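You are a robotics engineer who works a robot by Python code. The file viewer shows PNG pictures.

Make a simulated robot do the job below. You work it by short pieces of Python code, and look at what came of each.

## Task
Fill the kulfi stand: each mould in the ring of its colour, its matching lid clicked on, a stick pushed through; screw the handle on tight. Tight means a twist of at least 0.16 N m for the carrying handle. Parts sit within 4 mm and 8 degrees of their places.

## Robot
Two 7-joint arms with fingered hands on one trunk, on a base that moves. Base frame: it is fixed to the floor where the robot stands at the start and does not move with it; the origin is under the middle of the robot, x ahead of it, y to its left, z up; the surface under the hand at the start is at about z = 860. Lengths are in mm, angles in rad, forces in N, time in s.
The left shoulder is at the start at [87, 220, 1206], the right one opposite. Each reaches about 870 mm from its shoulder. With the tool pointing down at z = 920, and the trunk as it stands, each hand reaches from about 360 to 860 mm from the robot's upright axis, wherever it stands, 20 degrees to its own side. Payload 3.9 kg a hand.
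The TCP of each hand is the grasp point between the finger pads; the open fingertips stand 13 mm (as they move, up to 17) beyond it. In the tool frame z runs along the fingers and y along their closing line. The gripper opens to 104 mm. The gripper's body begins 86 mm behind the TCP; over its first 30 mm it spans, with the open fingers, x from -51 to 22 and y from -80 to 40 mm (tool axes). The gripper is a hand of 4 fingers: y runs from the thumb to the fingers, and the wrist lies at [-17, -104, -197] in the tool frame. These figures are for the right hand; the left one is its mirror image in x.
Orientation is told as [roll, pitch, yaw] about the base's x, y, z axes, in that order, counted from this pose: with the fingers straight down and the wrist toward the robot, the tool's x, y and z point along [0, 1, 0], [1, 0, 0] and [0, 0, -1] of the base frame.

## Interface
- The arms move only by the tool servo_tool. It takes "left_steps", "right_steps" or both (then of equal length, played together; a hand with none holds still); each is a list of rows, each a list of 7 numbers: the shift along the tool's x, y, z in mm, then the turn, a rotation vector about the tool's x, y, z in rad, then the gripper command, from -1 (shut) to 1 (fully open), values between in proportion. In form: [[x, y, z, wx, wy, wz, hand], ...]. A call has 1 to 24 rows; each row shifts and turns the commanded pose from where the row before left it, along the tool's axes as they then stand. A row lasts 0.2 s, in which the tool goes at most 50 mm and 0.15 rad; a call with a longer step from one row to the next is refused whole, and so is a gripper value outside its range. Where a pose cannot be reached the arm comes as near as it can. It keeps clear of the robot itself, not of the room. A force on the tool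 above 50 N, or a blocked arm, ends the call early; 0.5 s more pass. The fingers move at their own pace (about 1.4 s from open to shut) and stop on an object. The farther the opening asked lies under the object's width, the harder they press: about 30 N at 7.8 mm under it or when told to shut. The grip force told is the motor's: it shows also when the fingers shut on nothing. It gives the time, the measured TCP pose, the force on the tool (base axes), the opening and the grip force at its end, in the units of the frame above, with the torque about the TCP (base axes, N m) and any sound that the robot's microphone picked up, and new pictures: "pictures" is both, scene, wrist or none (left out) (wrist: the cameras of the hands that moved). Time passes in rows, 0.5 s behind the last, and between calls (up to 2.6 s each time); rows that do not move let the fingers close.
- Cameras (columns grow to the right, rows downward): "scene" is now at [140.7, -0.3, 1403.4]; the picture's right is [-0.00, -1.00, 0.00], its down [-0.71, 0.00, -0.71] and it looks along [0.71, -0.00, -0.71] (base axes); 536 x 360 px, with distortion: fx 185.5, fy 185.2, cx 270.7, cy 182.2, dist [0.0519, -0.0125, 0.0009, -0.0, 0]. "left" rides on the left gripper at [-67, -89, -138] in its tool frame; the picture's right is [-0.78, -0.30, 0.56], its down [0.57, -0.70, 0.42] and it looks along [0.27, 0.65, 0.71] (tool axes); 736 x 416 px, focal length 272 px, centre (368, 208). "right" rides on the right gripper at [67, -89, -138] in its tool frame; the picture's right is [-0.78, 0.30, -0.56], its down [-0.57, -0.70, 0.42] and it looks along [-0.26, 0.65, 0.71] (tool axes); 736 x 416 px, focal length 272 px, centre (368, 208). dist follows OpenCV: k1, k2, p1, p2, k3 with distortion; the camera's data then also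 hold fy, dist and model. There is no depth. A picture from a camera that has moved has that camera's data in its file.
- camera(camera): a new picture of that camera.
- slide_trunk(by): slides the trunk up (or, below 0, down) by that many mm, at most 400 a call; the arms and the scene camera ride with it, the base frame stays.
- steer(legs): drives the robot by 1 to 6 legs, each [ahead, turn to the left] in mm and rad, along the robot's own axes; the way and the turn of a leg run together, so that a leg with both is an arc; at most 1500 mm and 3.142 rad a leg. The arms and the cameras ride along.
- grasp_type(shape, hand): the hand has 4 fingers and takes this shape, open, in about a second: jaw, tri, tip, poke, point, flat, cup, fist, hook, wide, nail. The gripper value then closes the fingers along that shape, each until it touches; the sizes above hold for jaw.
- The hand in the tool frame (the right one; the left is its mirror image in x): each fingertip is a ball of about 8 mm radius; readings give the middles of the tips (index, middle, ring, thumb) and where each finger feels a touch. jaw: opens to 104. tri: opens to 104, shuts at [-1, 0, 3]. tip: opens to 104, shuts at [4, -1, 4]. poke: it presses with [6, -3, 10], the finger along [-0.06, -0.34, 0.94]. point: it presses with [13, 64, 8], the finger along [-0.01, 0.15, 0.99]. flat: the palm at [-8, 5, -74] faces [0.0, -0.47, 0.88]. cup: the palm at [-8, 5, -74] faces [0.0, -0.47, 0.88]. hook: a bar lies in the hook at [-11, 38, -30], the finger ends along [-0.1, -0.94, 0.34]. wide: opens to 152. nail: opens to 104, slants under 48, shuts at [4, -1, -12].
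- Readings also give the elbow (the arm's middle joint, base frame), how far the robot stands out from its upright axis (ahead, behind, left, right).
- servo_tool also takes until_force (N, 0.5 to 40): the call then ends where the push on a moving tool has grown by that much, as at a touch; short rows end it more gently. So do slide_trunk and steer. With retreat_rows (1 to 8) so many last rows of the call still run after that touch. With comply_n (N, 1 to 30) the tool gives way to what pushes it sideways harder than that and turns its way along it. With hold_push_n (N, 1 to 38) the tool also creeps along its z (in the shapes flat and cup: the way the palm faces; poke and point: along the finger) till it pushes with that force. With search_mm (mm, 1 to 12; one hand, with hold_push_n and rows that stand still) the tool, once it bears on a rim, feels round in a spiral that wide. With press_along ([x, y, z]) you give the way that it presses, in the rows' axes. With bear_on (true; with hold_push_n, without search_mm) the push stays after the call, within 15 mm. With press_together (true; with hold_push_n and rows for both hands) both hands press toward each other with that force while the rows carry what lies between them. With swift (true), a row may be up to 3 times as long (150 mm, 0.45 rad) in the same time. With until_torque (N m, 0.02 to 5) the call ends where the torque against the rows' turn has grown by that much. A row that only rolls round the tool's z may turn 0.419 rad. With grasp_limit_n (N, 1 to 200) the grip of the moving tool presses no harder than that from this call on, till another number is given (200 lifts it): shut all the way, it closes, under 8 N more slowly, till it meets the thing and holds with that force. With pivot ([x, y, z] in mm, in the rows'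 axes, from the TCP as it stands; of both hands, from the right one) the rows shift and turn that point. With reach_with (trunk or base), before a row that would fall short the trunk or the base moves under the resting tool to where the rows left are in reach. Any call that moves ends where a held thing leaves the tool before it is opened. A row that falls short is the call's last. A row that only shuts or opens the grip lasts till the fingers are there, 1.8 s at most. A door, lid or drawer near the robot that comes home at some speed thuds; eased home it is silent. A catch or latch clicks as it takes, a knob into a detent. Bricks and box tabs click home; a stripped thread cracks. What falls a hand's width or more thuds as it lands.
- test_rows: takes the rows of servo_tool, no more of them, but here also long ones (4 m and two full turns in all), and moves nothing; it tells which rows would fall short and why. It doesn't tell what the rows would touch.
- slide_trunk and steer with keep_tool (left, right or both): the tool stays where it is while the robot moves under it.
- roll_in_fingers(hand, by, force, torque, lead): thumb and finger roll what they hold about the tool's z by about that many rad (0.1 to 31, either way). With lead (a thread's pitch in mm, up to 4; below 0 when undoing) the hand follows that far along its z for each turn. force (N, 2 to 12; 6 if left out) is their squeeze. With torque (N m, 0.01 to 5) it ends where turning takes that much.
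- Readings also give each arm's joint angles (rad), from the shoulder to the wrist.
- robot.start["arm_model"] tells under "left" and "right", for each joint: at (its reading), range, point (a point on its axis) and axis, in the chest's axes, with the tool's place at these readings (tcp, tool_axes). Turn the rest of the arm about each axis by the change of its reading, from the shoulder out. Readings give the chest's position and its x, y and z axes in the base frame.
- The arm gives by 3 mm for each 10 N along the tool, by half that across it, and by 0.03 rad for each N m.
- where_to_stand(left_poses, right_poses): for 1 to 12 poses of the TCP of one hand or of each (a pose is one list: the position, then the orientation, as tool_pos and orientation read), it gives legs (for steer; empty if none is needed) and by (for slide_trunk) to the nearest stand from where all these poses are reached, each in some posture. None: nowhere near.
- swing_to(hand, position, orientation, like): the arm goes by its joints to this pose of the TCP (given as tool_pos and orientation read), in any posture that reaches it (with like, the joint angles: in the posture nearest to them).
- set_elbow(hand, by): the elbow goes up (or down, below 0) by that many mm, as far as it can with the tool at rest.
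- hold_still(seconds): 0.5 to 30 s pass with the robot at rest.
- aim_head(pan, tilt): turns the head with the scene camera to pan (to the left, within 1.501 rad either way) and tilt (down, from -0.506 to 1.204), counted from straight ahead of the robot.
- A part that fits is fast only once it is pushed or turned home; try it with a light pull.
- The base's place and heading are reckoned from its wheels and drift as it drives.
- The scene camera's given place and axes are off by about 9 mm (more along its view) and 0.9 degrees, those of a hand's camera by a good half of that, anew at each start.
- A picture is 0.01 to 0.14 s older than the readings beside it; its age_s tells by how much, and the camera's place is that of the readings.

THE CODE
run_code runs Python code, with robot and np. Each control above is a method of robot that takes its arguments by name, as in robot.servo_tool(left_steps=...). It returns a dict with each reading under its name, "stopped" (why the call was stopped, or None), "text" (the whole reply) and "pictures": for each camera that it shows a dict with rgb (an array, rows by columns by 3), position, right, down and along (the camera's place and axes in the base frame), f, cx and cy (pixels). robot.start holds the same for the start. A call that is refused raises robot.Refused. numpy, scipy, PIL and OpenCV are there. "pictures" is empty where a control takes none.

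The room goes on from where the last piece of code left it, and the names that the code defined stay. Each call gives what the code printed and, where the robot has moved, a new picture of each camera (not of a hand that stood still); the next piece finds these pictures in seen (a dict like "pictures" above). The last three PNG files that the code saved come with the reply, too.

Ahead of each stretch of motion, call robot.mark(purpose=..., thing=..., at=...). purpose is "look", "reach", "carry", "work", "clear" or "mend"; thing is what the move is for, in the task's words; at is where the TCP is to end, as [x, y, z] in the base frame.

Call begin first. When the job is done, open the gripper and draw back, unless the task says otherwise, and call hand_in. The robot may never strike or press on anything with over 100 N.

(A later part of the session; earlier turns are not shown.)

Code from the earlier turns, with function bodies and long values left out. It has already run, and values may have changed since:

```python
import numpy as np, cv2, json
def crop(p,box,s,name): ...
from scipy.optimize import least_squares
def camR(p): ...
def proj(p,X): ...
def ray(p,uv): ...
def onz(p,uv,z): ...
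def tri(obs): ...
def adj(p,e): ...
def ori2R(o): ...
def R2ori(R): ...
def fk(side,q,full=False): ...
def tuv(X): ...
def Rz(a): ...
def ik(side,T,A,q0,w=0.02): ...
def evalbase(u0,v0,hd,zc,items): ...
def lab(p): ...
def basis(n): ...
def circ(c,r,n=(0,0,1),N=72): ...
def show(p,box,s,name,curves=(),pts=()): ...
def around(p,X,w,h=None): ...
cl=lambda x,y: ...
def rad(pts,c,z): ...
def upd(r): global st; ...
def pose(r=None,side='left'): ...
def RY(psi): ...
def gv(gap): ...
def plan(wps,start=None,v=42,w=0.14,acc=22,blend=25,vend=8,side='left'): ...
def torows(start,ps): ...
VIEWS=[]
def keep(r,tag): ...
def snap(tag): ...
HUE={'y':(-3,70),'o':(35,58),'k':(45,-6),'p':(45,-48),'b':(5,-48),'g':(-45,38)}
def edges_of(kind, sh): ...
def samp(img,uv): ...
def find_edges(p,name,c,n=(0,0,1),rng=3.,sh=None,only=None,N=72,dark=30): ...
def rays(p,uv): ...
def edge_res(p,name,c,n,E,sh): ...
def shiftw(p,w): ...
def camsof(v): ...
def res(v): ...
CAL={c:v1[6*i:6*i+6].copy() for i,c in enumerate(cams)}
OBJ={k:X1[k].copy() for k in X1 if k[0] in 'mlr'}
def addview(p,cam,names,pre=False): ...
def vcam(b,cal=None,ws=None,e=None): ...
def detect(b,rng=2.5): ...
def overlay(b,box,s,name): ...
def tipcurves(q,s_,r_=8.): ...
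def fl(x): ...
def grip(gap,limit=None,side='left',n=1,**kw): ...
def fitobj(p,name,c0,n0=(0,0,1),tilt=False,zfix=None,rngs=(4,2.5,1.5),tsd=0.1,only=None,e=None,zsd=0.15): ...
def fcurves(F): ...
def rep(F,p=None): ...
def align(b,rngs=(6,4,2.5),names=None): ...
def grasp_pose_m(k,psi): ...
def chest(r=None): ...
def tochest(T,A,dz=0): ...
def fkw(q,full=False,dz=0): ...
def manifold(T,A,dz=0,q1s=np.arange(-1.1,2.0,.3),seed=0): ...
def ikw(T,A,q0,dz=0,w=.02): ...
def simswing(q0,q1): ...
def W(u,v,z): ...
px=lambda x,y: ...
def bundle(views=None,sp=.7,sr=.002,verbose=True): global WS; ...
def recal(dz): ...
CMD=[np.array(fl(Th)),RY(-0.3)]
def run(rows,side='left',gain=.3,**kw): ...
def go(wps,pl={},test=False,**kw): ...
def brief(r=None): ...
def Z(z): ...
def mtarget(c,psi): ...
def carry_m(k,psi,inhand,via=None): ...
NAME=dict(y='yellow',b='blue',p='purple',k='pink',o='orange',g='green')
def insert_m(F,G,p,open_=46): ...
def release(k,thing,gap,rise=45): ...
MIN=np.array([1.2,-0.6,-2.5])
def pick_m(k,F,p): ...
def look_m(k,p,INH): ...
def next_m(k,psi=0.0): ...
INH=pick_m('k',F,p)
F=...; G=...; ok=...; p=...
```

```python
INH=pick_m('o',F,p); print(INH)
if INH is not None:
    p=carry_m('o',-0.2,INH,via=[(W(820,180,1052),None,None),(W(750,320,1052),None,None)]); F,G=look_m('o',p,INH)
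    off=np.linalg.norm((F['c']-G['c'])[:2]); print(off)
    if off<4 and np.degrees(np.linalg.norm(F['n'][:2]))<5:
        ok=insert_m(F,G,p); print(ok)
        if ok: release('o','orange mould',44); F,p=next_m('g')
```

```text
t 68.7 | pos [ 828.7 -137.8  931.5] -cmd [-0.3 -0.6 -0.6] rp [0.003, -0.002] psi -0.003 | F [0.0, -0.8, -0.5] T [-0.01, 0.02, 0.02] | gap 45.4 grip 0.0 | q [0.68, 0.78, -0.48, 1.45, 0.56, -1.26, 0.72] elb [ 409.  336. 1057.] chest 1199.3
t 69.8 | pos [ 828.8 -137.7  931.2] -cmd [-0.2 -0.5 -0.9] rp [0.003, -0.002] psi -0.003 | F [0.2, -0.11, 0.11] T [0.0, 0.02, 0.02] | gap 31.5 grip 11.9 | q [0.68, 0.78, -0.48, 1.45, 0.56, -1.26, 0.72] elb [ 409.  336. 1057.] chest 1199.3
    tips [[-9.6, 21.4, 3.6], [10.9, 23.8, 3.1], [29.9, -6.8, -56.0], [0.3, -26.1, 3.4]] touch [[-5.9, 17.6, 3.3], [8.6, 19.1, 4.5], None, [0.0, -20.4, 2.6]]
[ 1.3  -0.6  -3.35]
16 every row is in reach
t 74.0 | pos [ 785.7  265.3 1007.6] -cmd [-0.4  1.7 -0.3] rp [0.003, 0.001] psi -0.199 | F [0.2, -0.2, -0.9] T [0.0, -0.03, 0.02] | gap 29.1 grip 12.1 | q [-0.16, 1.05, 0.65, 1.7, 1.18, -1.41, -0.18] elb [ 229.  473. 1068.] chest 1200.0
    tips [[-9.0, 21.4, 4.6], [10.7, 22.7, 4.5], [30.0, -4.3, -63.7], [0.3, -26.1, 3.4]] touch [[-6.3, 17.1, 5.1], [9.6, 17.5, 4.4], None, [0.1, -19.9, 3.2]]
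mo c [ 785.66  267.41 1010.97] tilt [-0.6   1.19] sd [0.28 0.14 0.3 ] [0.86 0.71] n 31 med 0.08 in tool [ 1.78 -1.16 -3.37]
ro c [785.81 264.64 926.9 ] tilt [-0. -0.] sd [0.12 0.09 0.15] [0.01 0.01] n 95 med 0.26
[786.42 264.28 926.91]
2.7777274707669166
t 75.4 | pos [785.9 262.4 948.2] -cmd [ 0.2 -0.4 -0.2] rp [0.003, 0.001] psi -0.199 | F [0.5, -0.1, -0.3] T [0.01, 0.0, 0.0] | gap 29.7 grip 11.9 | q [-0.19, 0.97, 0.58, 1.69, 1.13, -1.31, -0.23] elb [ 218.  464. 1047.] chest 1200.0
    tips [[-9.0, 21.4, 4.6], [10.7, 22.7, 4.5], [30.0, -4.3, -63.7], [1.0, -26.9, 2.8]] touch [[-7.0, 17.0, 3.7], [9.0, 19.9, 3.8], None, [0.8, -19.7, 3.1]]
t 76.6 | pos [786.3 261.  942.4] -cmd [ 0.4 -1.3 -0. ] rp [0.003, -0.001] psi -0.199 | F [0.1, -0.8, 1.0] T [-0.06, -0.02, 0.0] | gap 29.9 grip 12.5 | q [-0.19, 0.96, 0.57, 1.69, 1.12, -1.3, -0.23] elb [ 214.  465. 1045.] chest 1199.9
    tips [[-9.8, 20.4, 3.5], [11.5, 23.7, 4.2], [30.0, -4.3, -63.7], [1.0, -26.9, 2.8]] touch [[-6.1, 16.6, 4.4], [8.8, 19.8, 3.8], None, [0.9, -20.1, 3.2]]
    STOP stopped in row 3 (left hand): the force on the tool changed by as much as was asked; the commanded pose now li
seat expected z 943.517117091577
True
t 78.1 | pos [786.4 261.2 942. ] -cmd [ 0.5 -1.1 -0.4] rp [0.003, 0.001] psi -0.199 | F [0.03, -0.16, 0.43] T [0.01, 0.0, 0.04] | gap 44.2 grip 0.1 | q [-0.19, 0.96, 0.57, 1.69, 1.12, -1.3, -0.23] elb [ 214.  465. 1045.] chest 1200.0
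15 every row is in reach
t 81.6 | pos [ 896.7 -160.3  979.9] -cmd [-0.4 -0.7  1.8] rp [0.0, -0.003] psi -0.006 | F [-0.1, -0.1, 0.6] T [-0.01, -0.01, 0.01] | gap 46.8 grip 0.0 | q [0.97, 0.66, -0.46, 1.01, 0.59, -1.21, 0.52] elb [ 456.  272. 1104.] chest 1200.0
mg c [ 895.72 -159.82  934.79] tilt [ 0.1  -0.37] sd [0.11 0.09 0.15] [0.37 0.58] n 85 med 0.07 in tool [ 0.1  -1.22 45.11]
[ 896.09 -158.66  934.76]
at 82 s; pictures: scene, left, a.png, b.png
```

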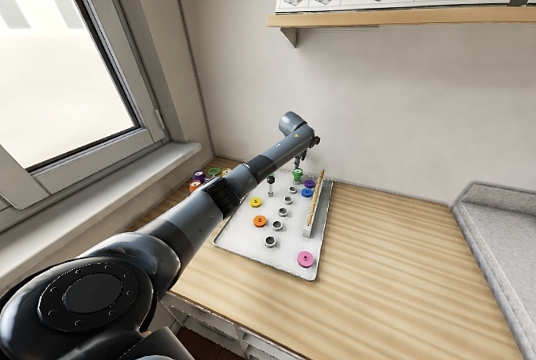

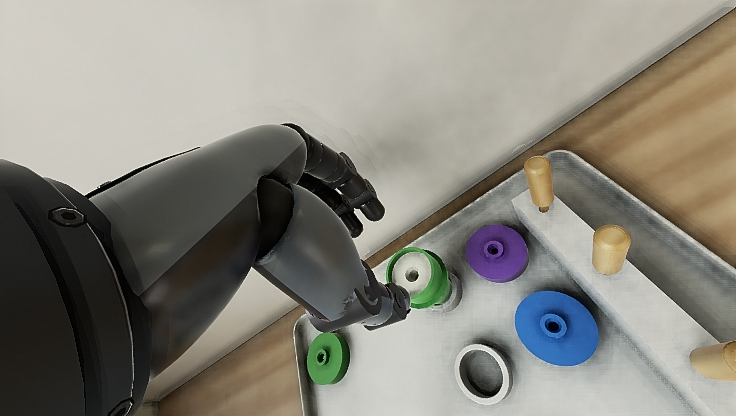

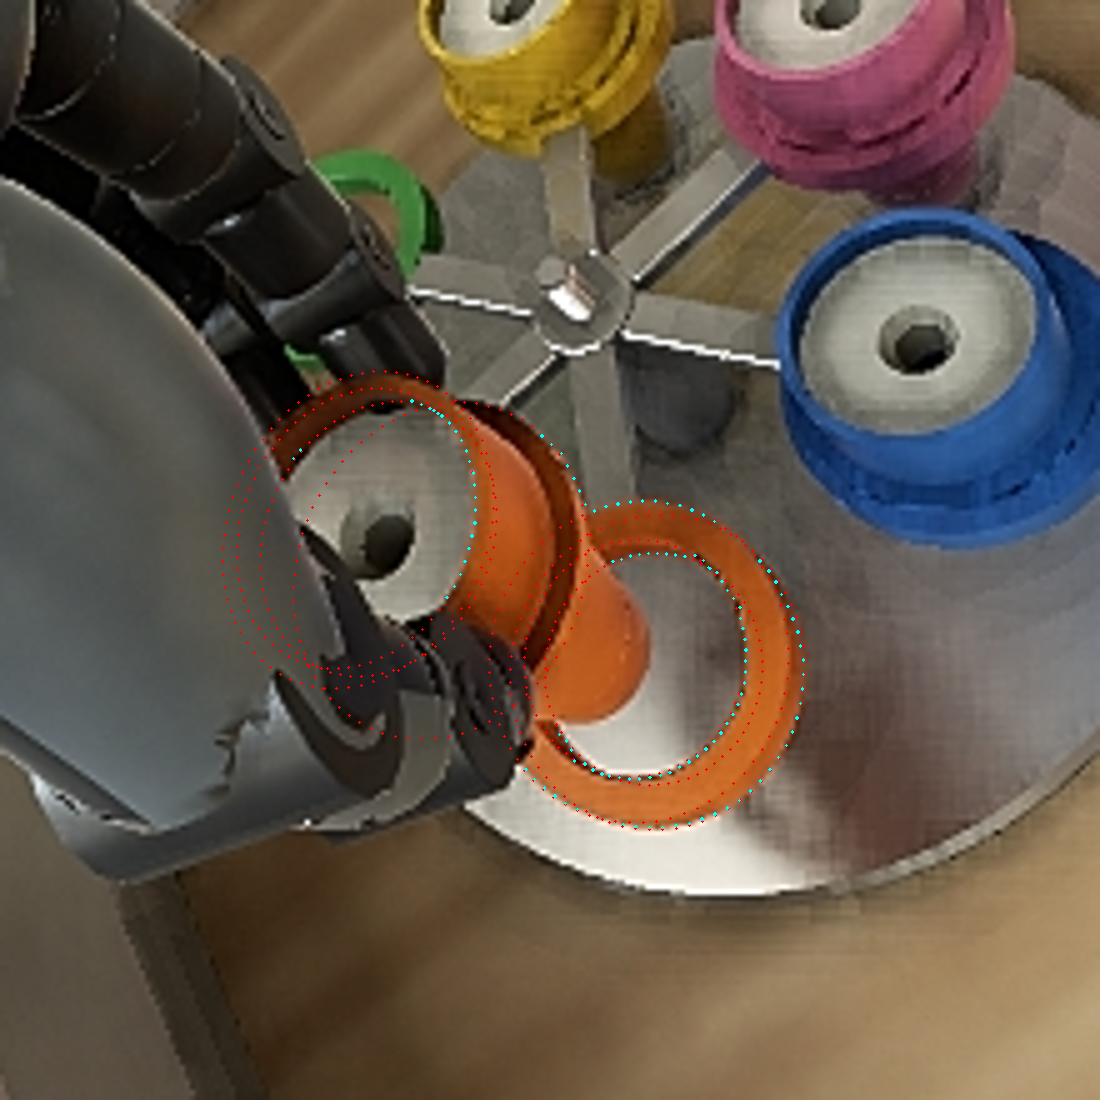

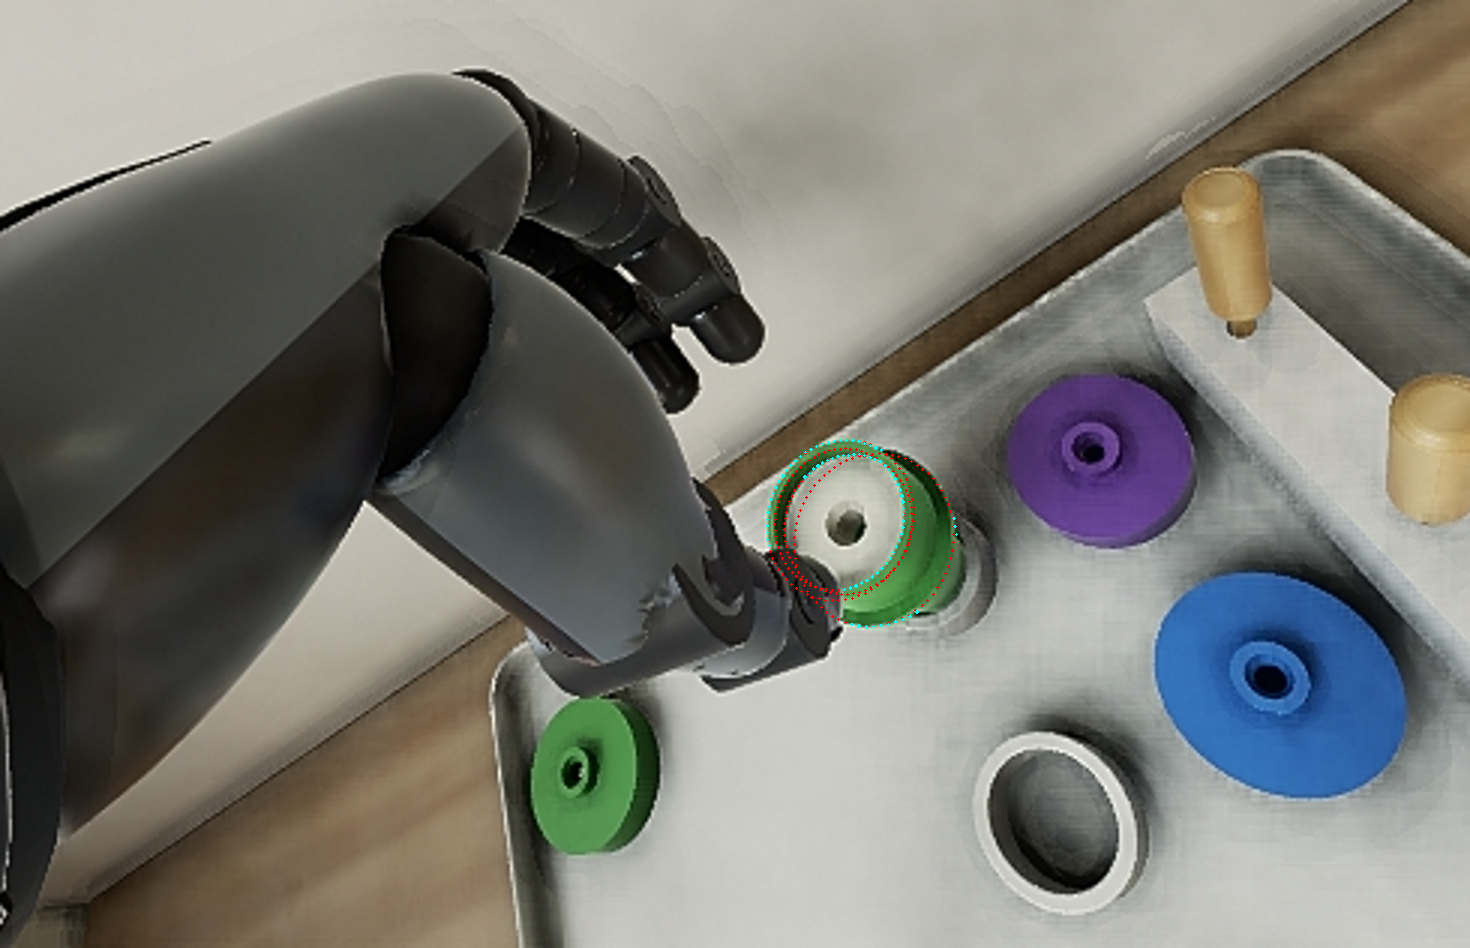

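```python
INH=pick_m('g',F,p); print(INH)
if INH is not None:
    p=carry_m('g',0.1,INH); F,G=look_m('g',p,INH)
    off=np.linalg.norm((F['c']-G['c'])[:2]); print(off)
    if off<4 and np.degrees(np.linalg.norm(F['n'][:2]))<5:
        ok=insert_m(F,G,p); print(ok)
        if ok:
            release('g','green mould',44)
            Tg=OBJ['lo'].copy(); T0=CMD[0].copy(); A=RY(0.0)
            robot.mark(purpose="reach",thing="orange lid",at=fl(Tg))
            wp=[(T0+Z(55),None,None),(W(660,340,995),A,gv(56)),(Tg+Z(75),A,gv(58)),(Tg+Z(40),A,None)]; pl=dict(blend=[25,50,25])
            if go(wp+[(Tg,A,None)],pl=dict(blend=25),test=True):
                r=go(wp,pl=pl,pictures='wrist'); brief(); p=keep(r,'over lid o')
                F=fitobj(p,'lo',OBJ['lo'],zfix=OBJ['lo'][2]); rep(F,p); print(OBJ['lo'])
                show(F['q'],(300,150,520,370),5,'b.png',fcurves(F),[F['E'][:,1:3]])
```

```text
t 82.7 | pos [ 896.  -160.6  932.9] -cmd [-0.   0.1  1.1] rp [-0.002, -0.005] psi -0.006 | F [-0.4, -0.4, 1.1] T [0.03, -0.01, 0.01] | gap 46.8 grip 0.1 | q [0.92, 0.62, -0.48, 0.96, 0.56, -1.12, 0.53] elb [ 451.  267. 1084.] chest 1200.0
t 83.8 | pos [ 896.2 -160.5  933.3] -cmd [0.2 0.2 1.5] rp [-0.002, -0.005] psi -0.006 | F [0.2, -0.05, 0.21] T [-0.02, -0.01, 0.01] | gap 33.6 grip 6.4 | q [0.92, 0.62, -0.48, 0.97, 0.56, -1.12, 0.53] elb [ 451.  267. 1084.] chest 1200.0
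    tips [[-9.3, 22.2, 4.4], [10.7, 22.7, 4.1], [29.9, -7.5, -53.7], [0.5, -28.2, 2.1]] touch [[-5.1, 17.6, 3.9], [7.7, 17.2, 3.9], None, [0.1, -20.8, 2.6]]
[ 1.3  -0.6  -1.49]
14 every row is in reach
t 87.0 | pos [ 897.   220.6 1006.9] -cmd [-1.7  1.5 -0.8] rp [0.0, 0.002] psi 0.102 | F [0.5, 0.5, 0.0] T [0.04, -0.02, -0.01] | gap 29.5 grip 12.1 | q [0.3, 1.15, 0.17, 1.32, 0.97, -1.26, 0.13] elb [ 327.  452. 1107.] chest 1197.4
    tips [[-8.7, 22.8, 4.0], [10.7, 22.7, 4.1], [29.9, -5.6, -63.7], [-0.1, -26.6, 2.8]] touch [[-6.2, 18.1, 3.7], [10.0, 17.2, 4.0], None, [-0.2, -20.2, 3.3]]
mg c [ 898.5   220.39 1008.39] tilt [0.79 1.81] sd [0.29 0.13 0.3 ] [0.79 0.83] n 22 med 0.08 in tool [ 0.19  1.5  -1.5 ]
rg c [898.84 218.9  926.94] tilt [-0.  0.] sd [0.11 0.1  0.15] [0.01 0.01] n 63 med 0.12
[899.25 219.84 926.94]
1.5308601735745049
t 88.5 | pos [898.8 219.3 951.2] -cmd [ 0.8 -0.3  0.5] rp [0.0, 0.002] psi 0.102 | F [1.8, 0.0, 0.7] T [0.01, -0.07, -0.01] | gap 29.5 grip 12.1 | q [0.26, 1.09, 0.14, 1.29, 0.93, -1.16, 0.11] elb [ 320.  446. 1081.] chest 1197.4
    tips [[-8.7, 22.8, 4.0], [10.7, 22.7, 4.1], [29.9, -5.6, -63.7], [0.1, -25.0, 3.3]] touch [[-6.9, 18.1, 4.1], [9.1, 17.5, 3.2], None, [0.6, -18.8, 3.2]]
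t 90.1 | pos [898.4 218.9 944.5] -cmd [ 0.7 -0.8  0.3] rp [0.003, -0.002] psi 0.103 | F [3.5, -2.0, 1.0] T [0.0, -0.06, -0.02] | gap 30.4 grip 11.7 | q [0.25, 1.08, 0.14, 1.29, 0.92, -1.14, 0.11] elb [ 320.  443. 1081.] chest 1197.3
    tips [[-8.7, 22.8, 4.0], [10.7, 22.7, 4.1], [29.9, -5.6, -63.7], [0.1, -25.0, 3.3]] touch [[-6.3, 18.1, 4.1], [9.4, 17.6, 3.7], None, [1.1, -18.4, 2.7]]
    STOP stopped in row 4 (left hand): the force on the tool changed by as much as was asked; the commanded pose now li
seat expected z 945.4353797485755
True
t 91.6 | pos [897.7 220.1 944.2] -cmd [-0.   0.4 -0. ] rp [0.002, 0.002] psi 0.106 | F [0.92, -0.73, 0.8] T [-0.02, 0.01, 0.01] | gap 43.9 grip 0.1 | q [0.25, 1.08, 0.14, 1.29, 0.92, -1.15, 0.11] elb [ 320.  443. 1081.] chest 1197.4
13 every row is in reach
t 94.5 | pos [654.1   1.2 919.9] -cmd [-0.5 -1.1  1.5] rp [-0.001, 0.001] psi 0.001 | F [-0.9, 0.3, 0.2] T [0.01, -0.02, 0.01] | gap 57.0 grip 0.1 | q [-0.13, 0.9, -0.09, 2.29, 0.45, -1.39, 0.8] elb [ 226.  440. 1017.] chest 1199.8
lo c [655.24   3.83 877.73] tilt [ 0. -0.] sd [0.13 0.14 0.14] [0.01 0.01] n 44 med 0.09 in tool [ 2.9   0.17 42.16]
[654.8    2.77 877.74]
at 94 s; pictures: scene, left, a.png, b.png
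```

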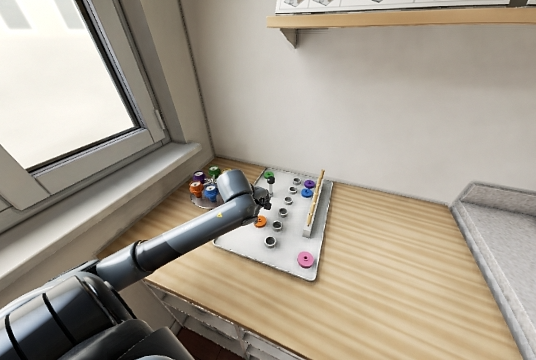

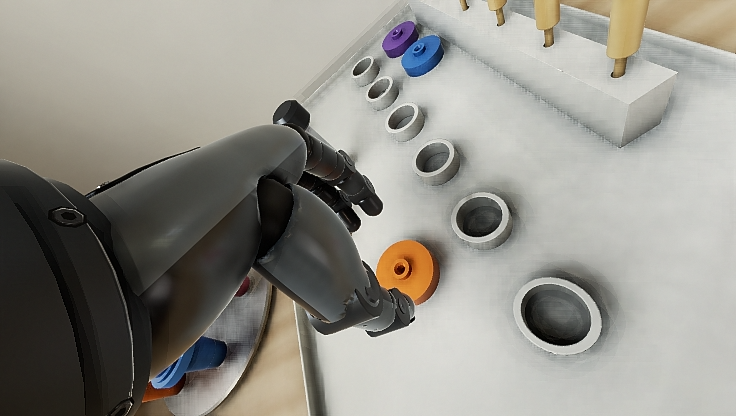

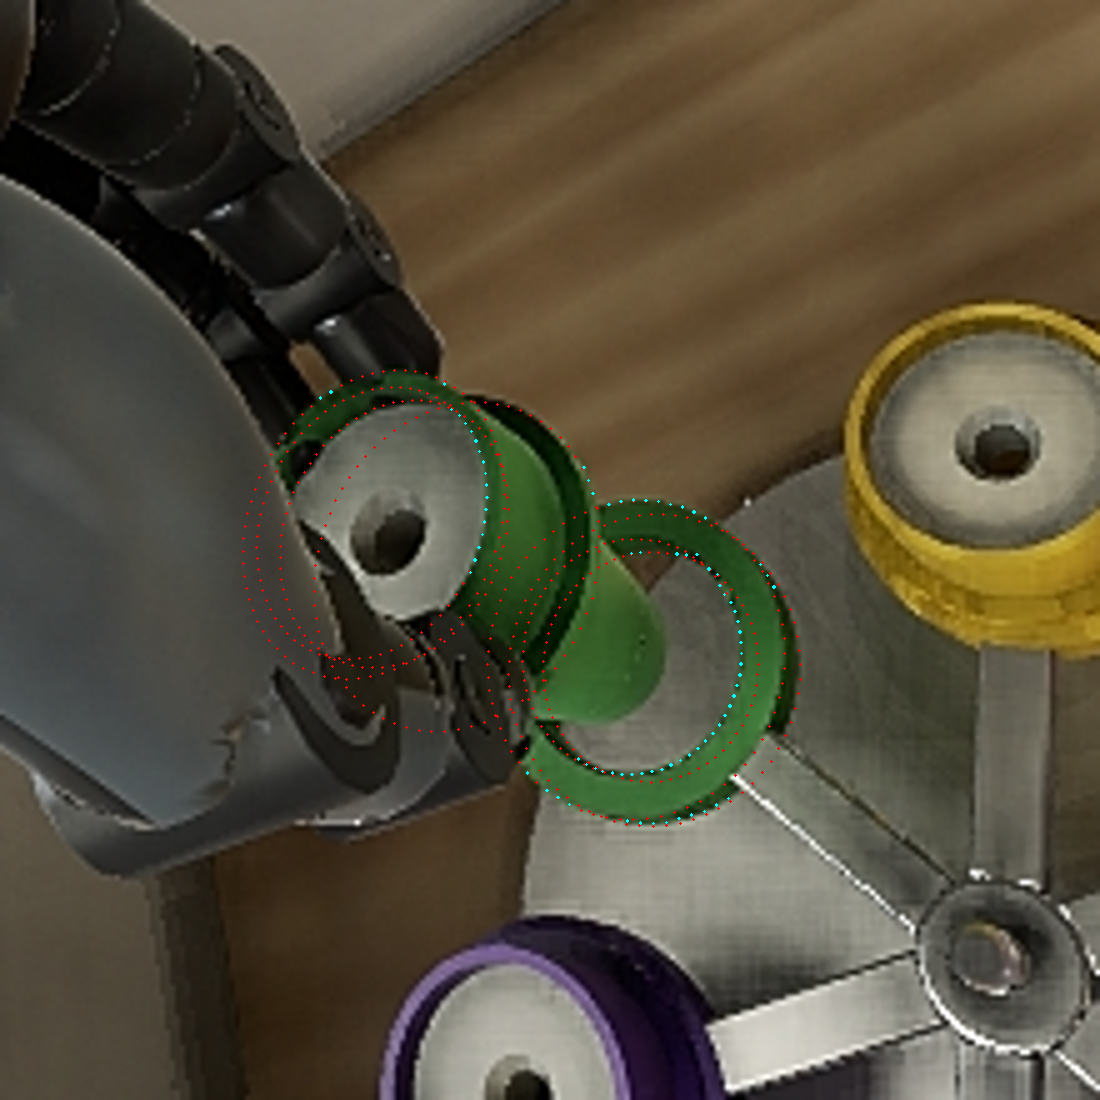

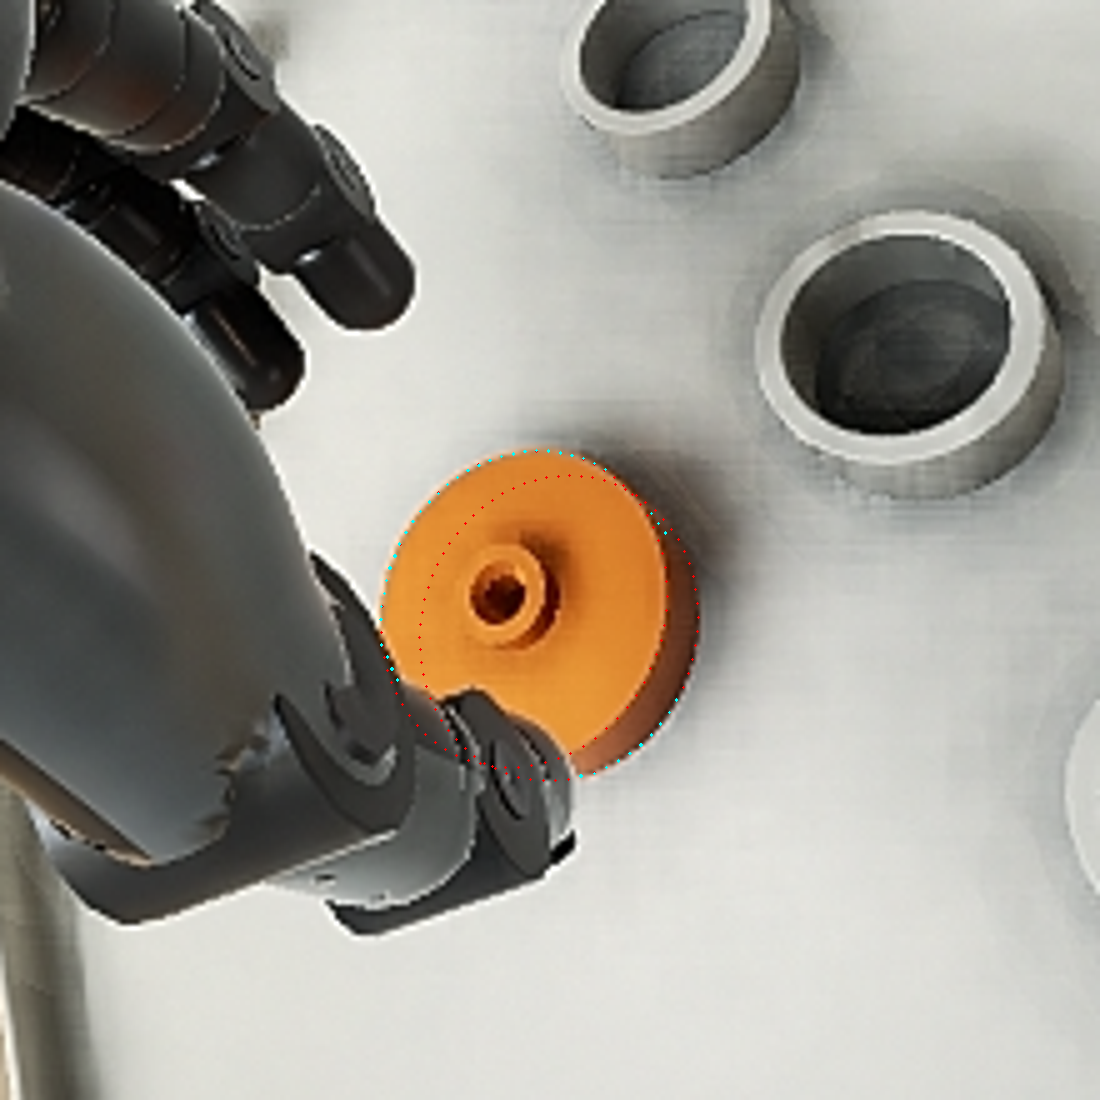

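```python
LIN=np.array([0.9,-0.6,0.])
T,A=p['tool']; Tg=F['c']-A@LIN+(CMD[0]-T)*0.5; A=CMD[1]
r=go([(np.r_[Tg[:2],900],A,None),(np.r_[Tg[:2],881],None,None)],pl=dict(v=20,vend=4,acc=14,blend=8)); brief()
r=go([(np.r_[Tg[:2],871],A,None)],pl=dict(v=2,vend=2),until_force=2.5,pictures='wrist'); brief(); p=keep(r,'at lid o')
F=fitobj(p,'lo',F['c'],zfix=OBJ['lo'][2]); rep(F,p)
show(F['q'],(300,170,460,350),6,'b.png',fcurves(F)+tipcurves(F['q'],r,7),[F['E'][:,1:3]])
```

```text
t 95.5 | pos [655.1   4.9 881.7] -cmd [-0.4  1.1  0.5] rp [-0.001, 0.001] psi -0.001 | F [0.4, -0.2, -0.7] T [0.0, 0.02, -0.04] | gap 57.0 grip 0.0 | q [-0.16, 0.86, -0.14, 2.23, 0.38, -1.3, 0.8] elb [ 214.  433. 1008.] chest 1199.8
t 97.2 | pos [656.1   2.6 876.7] -cmd [ 0.3 -0.7  0. ] rp [-0.001, -0.001] psi -0.001 | F [0.2, -0.4, 0.5] T [-0.02, 0.0, -0.03] | gap 57.5 grip 0.0 | q [-0.16, 0.86, -0.15, 2.22, 0.36, -1.29, 0.8] elb [ 215.  430. 1006.] chest 1199.8
    tips [[-9.7, 36.1, 4.7], [10.9, 36.3, 3.4], [30.4, -6.9, -53.6], [0.1, -38.3, 3.6]] touch [None, [13.2, 35.6, 12.6], None, None]
    STOP stopped in row 6 (left hand): the force on the tool changed by as much as was asked; the commanded pose now li
lo c [655.62   3.32 877.75] tilt [-0.  0.] sd [0.25 0.17 0.15] [0.01 0.01] n 16 med 0.04 in tool [ 0.5  -0.7  -1.05]
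at 97 s; pictures: scene, left, b.png
```

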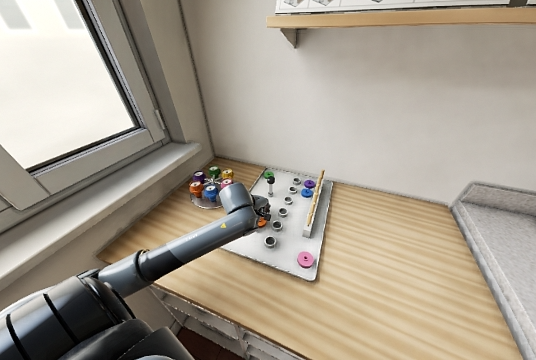

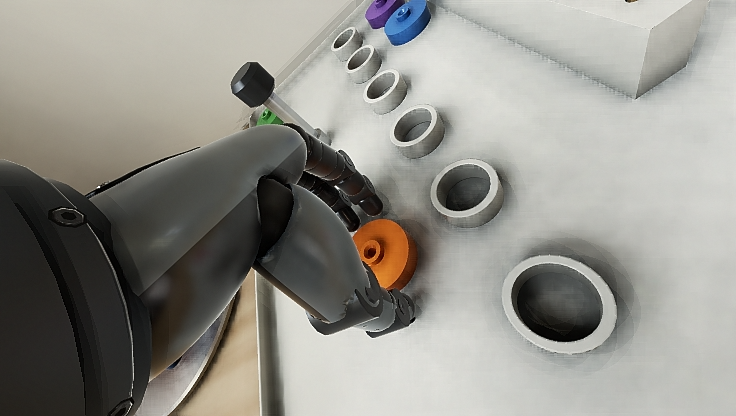

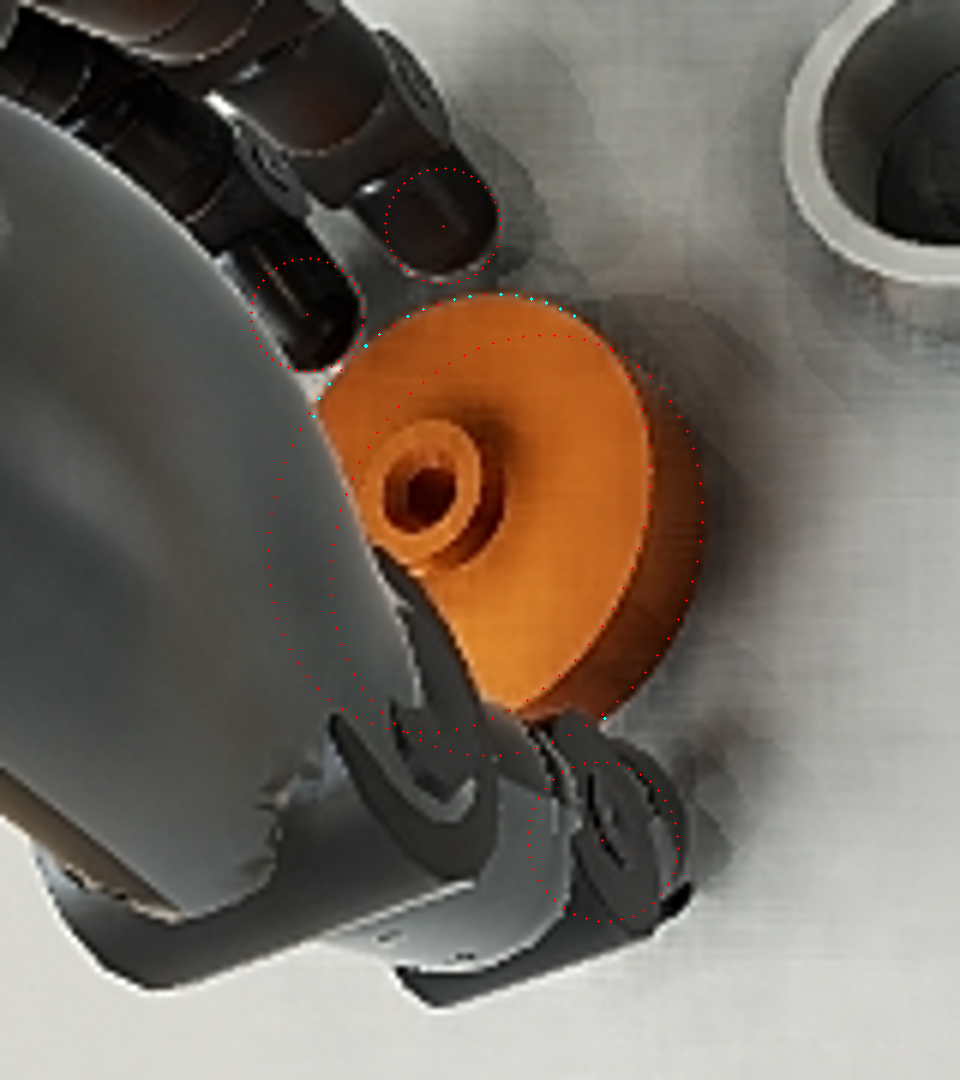

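```python
r=run([[0,0,-0.7,0,0,0,gv(52)],[0,0,0,0,0,0,-1]],grasp_limit_n=18,pictures='wrist'); brief(); p=keep(r,'holds lid o')
T,A=pose()
show(adj(p,CAL['left']),(300,170,460,350),6,'b.png',[circ(F['c'],24)[0],circ(F['c']-Z(12),24)[0],circ(F['c']+Z(5),7.5)[0]])
```

```text
t 98.2 | pos [657.1   2.6 876.3] -cmd [ 0.9 -0.5 -0.7] rp [-0.001, -0.001] psi -0.001 | F [0.0, -0.2, -0.4] T [-0.04, -0.01, -0.02] | gap 39.8 grip 17.9 | q [-0.16, 0.86, -0.15, 2.22, 0.36, -1.29, 0.8] elb [ 218.  434. 1008.] chest 1199.8
    tips [[-9.6, 28.6, 4.1], [11.1, 29.4, 4.2], [30.1, -6.8, -61.2], [-0.3, -27.7, 3.1]] touch [[-7.5, 23.5, 3.7], [10.1, 24.8, 3.7], None, [1.6, -21.9, 2.9]]
at 98 s; pictures: scene, left, b.png
```

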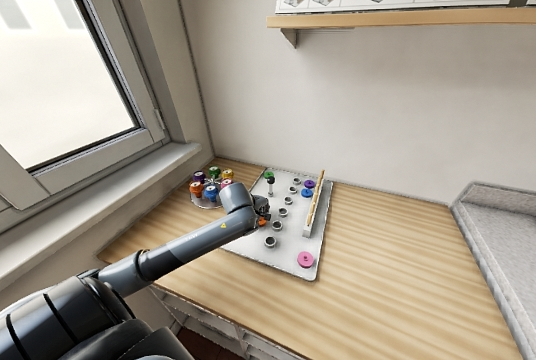

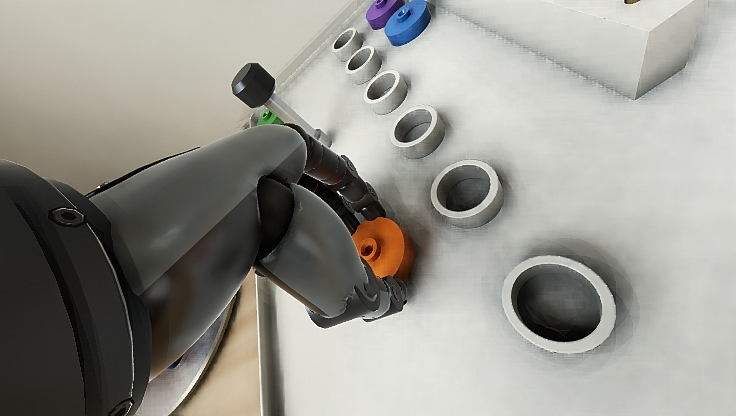

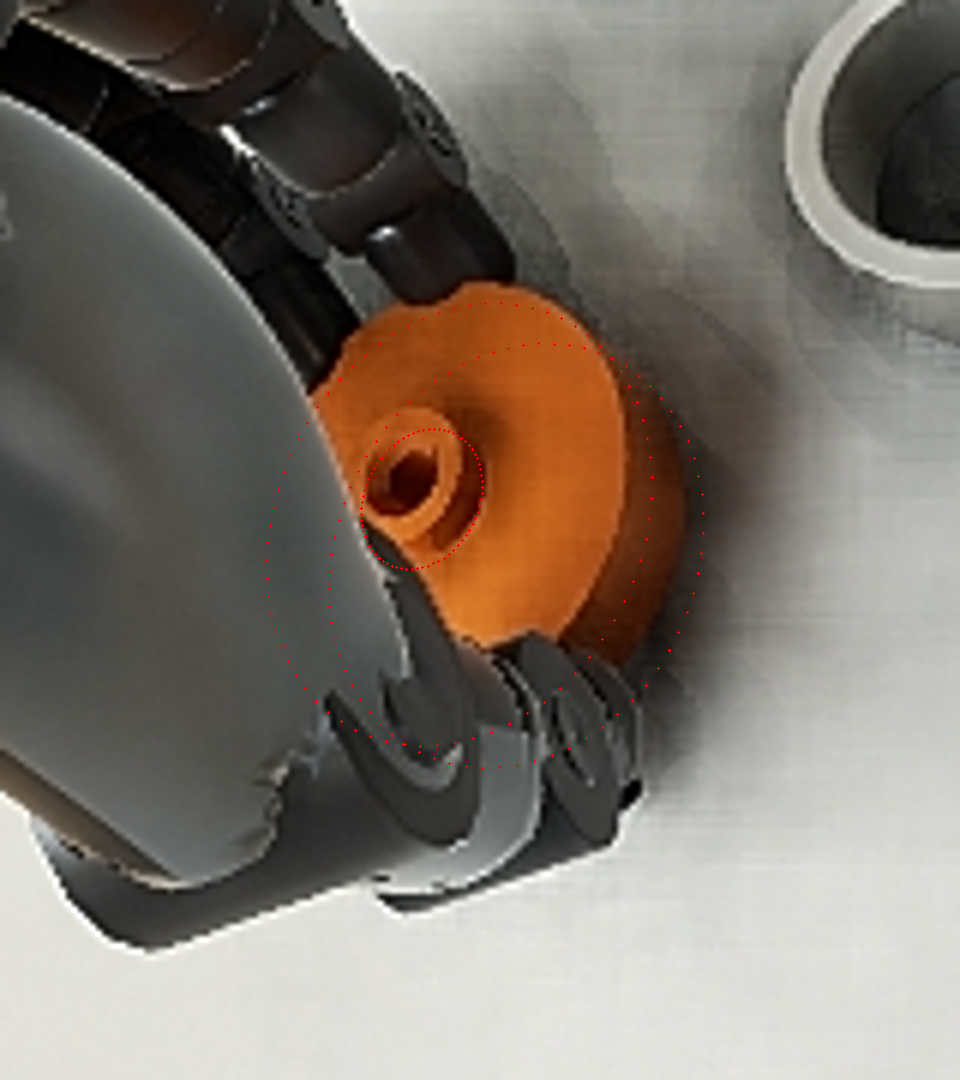

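```python
LS=dict(R=24.,H=12.,rb=7.5,hb=5.,rc=5.,rh=3.,dh=2.)
def lid_circles(s): return [(s['R'],0,'all'),(s['R'],-s['H'],'near'),(s['rb'],s['hb'],'near'),(s['rc'],s['hb'],'all'),(s['rb'],0,'near')]
def huemask(p,k):
    key='hm'+k
    if key not in p:
        Lb=lab(p); h=np.array(HUE[k],float); h/=np.linalg.norm(h); a=Lb[...,1]*h[0]+Lb[...,2]*h[1]; o=np.abs(Lb[...,1]*h[1]-Lb[...,2]*h[0])
        p[key]=((a>7+0.25*Lb[...,0])&(o<0.55*a)).astype(np.float32)
    return p[key]
def gen_edges(p,k,circles,c,n,rng,N=72,thr=3.,silh=(0,1)):
    Lb=lab(p); hm=huemask(p,k); H,W=hm.shape; out=[]; n=np.array(n,float)/np.linalg.norm(n)
    for ei,(r_,dz,side) in enumerate(circles):
        X,d=circ(np.array(c)+n*dz,r_,n,N if r_>12 else N//2)
        vw=p['position']-X; vw/=np.linalg.norm(vw,axis=1)[:,None]; f=(vw*d).sum(1)
        ok=np.ones(len(X),bool) if side=='all' else (f>0.1) if side=='near' else (f<-0.1)
        if side=='all' and r_>12: ok=(f<-0.02)|(f>0.15)
        uv=proj(p,X); tg=np.roll(uv,-1,0)-np.roll(uv,1,0); nr=np.c_[tg[:,1],-tg[:,0]]; nr/=np.linalg.norm(nr,axis=1)[:,None]
        o=proj(p,X+d*0.1)-uv; nr*=np.sign((nr*o).sum(1))[:,None]; sc=(nr*o).sum(1)/0.1
        rg=rng if r_>12 else min(rng,1.6); ts=np.arange(-rg-1,rg+1.01,.25)
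        for i in np.where(ok)[0]:
            if not(4<uv[i,0]<W-5 and 4<uv[i,1]<H-5): continue
            pts=uv[i]+np.outer(ts,nr[i]); v_=np.stack([samp(Lb[...,j],pts) for j in range(3)],1); g=np.linalg.norm((v_[4:]-v_[:-4])*[1,.7,.7],axis=1); tt=ts[2:-2]
            j=np.argmax(g*np.exp(-tt**2/(2*(rg*1.0)**2)))
            if j<2 or j>len(g)-3 or g[j]<thr or g[j]<g[j-2] or g[j]<g[j+2]: continue
            sl=slice(max(0,j-3),j+4); w_=np.clip(g[sl]-0.6*g[j],0,None); t0=(w_*tt[sl]).sum()/w_.sum(); e=uv[i]+t0*nr[i]
            a=samp(hm,(e-nr[i]*1.8)[None])[0]; b=samp(hm,(e+nr[i]*1.8)[None])[0]
            outer=(ei==0 and f[i]<0) or ei==1
            if outer:
                if a<.7 or (b>.5 and g[j]<8): continue
            elif r_>12:
                if min(a,b)<.5: continue
            elif max(a,b)<.7: continue
            out.append((ei,e[0],e[1],sc[i],0))
    return np.array(out).reshape(-1,5)
def gen_res(p,circles,c,n,E):
    n=np.array(n,float)/np.linalg.norm(n); ei=E[:,0].astype(int)
    r_=np.array([e[0] for e in circles])[ei]; dz=np.array([e[1] for e in circles])[ei]
    d=rays(p,E[:,1:3]); cc=np.array(c)+np.outer(dz,n); t=((cc-p['position'])@n)/(d@n)
    return (np.linalg.norm(p['position']+d*t[:,None]-cc,axis=1)-r_)*E[:,3]
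rob=lambda rr,s=.3: np.sign(rr)*np.sqrt(np.log1p((rr/s)**2))*.6
def fitlid(p,k,c0,n0=(0,0,1),tsd=.15,zfix=None,zsd=.3,rngs=(4,3,2,1.5,1.2),starts=None,e=None,q=None):
    lab(p); huemask(p,k); q=q or adj(p,CAL['left']+(0 if e is None else e)); best=None; cs=lid_circles(LS)
    for dc,dn in (starts or [((0,0,0),(0,0))]):
        c=np.array(c0,float)+dc; n=np.array(n0,float)+np.r_[dn,0]
        for it,rng in enumerate(rngs):
            E=gen_edges(q,k,cs if rng<2.5 else cs[:2],c,n,rng)
            if len(E)<8: break
            def f(x): return np.r_[rob(gen_res(q,cs,x[:3],np.r_[x[3:],1],E),.3 if rng<2.5 else .6),(x[3:]-np.array(n0[:2])/n0[2])/tsd,[(x[2]-c0[2])/3] if zfix is None else [(x[2]-zfix)/zsd]]
            s=least_squares(f,np.r_[c,n[:2]/n[2]],x_scale=[1,1,1,.03,.03]); c=s.x[:3]; n=np.r_[s.x[3:],1]; n/=np.linalg.norm(n)
        if len(E)<8: continue
        rr=gen_res(q,cs,c,n,E); score=np.exp(-(rr/.35)**2).sum()
        if best is None or score>best['score']: best=dict(c=c,n=n,E=E,q=q,sd=np.sqrt(np.diag(np.linalg.pinv(s.jac.T@s.jac))),med=float(np.median(np.abs(rr))),name='l'+k,score=score)
    return best
def lcurves(F): return [circ(F['c']+F['n']*dz,r_,F['n'],72 if r_>12 else 36)[0] for r_,dz,_ in lid_circles(LS)]
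tags={v_['tag']:i for i,v_ in enumerate(VIEWS)}
sets=[('over lid o','o','lo'),('at lid o','o','lo'),('over g','b','lb'),('over g','p','lp'),('over o','b','lb'),('over o','p','lp'),('over yellow','k','lk'),('between','o','lo'),('between','y','ly'),('over g','g','lg'),('at yellow','k','lk')]
for it in range(3):
    Fs=[fitlid(VIEWS[tags[t]],k,OBJ[o],tsd=1e-3,zfix=OBJ[o][2],zsd=1) for t,k,o in sets]
    ks=['R','H','rb','hb','rc']
    def f(x):
        cs=lid_circles({**LS,**dict(zip(ks,x[:5]))}); return np.concatenate([rob(gen_res(F_['q'],cs,x[5+3*i:8+3*i],(0,0,1),F_['E'])) for i,F_ in enumerate(Fs)]+[(x[7::3]-877.5)/.8])
    s=least_squares(f,np.r_[[LS[k] for k in ks],np.concatenate([F_['c'] for F_ in Fs])]); LS.update(zip(ks,map(float,s.x[:5]))); print(LS)
for F_ in Fs: rep(F_)
T,A=p['tool']
F=fitlid(p,'o',T+A@[1,1.5,-1.5],starts=[((0,0,0),(0,0)),((0,0,1),(.08,0)),((0,0,1),(.08,.06))]); rep(F,p)
show(F['q'],(340,200,430,300),10,'a.png',lcurves(F),[F['E'][:,1:3]]); F_=Fs[1]; show(F_['q'],(340,200,430,300),10,'b.png',lcurves(F_),[F_['E'][:,1:3]])
```

```text
{'R': 24.0523091988791, 'H': 12.78711364970723, 'rb': 7.48315132825251, 'hb': 5.112779266061411, 'rc': 4.70206733869992, 'rh': 3.0, 'dh': 2.0}
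{'R': 24.049676809093867, 'H': 12.831625087272656, 'rb': 7.491384207682409, 'hb': 5.132305293837153, 'rc': 4.68849748996551, 'rh': 3.0, 'dh': 2.0}
{'R': 24.049562337929313, 'H': 12.832093445119268, 'rb': 7.4911143840316585, 'hb': 5.132186815804325, 'rc': 4.688812435949817, 'rh': 3.0, 'dh': 2.0}
lo c [655.51   3.94 877.54] tilt [0. 0.] sd [0.22 0.07 0.4 ] [0.06 0.06] n 134 med 0.12
lo c [655.26   3.45 878.18] tilt [-0.  0.] sd [0.23 0.07 0.33] [0.06 0.06] n 116 med 0.12
lb c [ 814.31 -194.22  877.97] tilt [0. 0.] sd [0.07 0.06 0.43] [0.06 0.06] n 91 med 0.08
lp c [ 876.61 -216.48  877.91] tilt [-0.  0.] sd [0.17 0.09 0.49] [0.06 0.06] n 126 med 0.10
lb c [ 813.6  -194.17  876.9 ] tilt [-0. -0.] sd [0.19 0.09 0.49] [0.06 0.06] n 123 med 0.10
lp c [ 875.75 -216.39  876.75] tilt [0. 0.] sd [0.34 0.15 0.55] [0.06 0.06] n 147 med 0.11
lk c [ 508.3  -142.04  877.47] tilt [0. 0.] sd [0.1  0.29 0.53] [0.06 0.06] n 145 med 0.11
lo c [655.48   2.63 877.67] tilt [0. 0.] sd [0.06 0.21 0.56] [0.06 0.06] n 127 med 0.12
ly c [753.54  24.69 877.69] tilt [-0. -0.] sd [0.22 0.21 0.66] [0.06 0.06] n 145 med 0.10
lg c [943.63 -27.71 877.87] tilt [-0. -0.] sd [0.34 0.35 0.56] [0.06 0.06] n 157 med 0.12
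lk c [ 508.45 -143.42  878.05] tilt [0.   0.01] sd [0.09 0.27 0.38] [0.06 0.06] n 151 med 0.12
lo c [659.71   2.93 877.53] tilt [0.69 1.17] sd [0.36 0.07 0.49] [0.45 0.61] n 106 med 0.10 in tool [ 1.24  2.32 -1.23]
at 98 s; pictures: a.png, b.png
```

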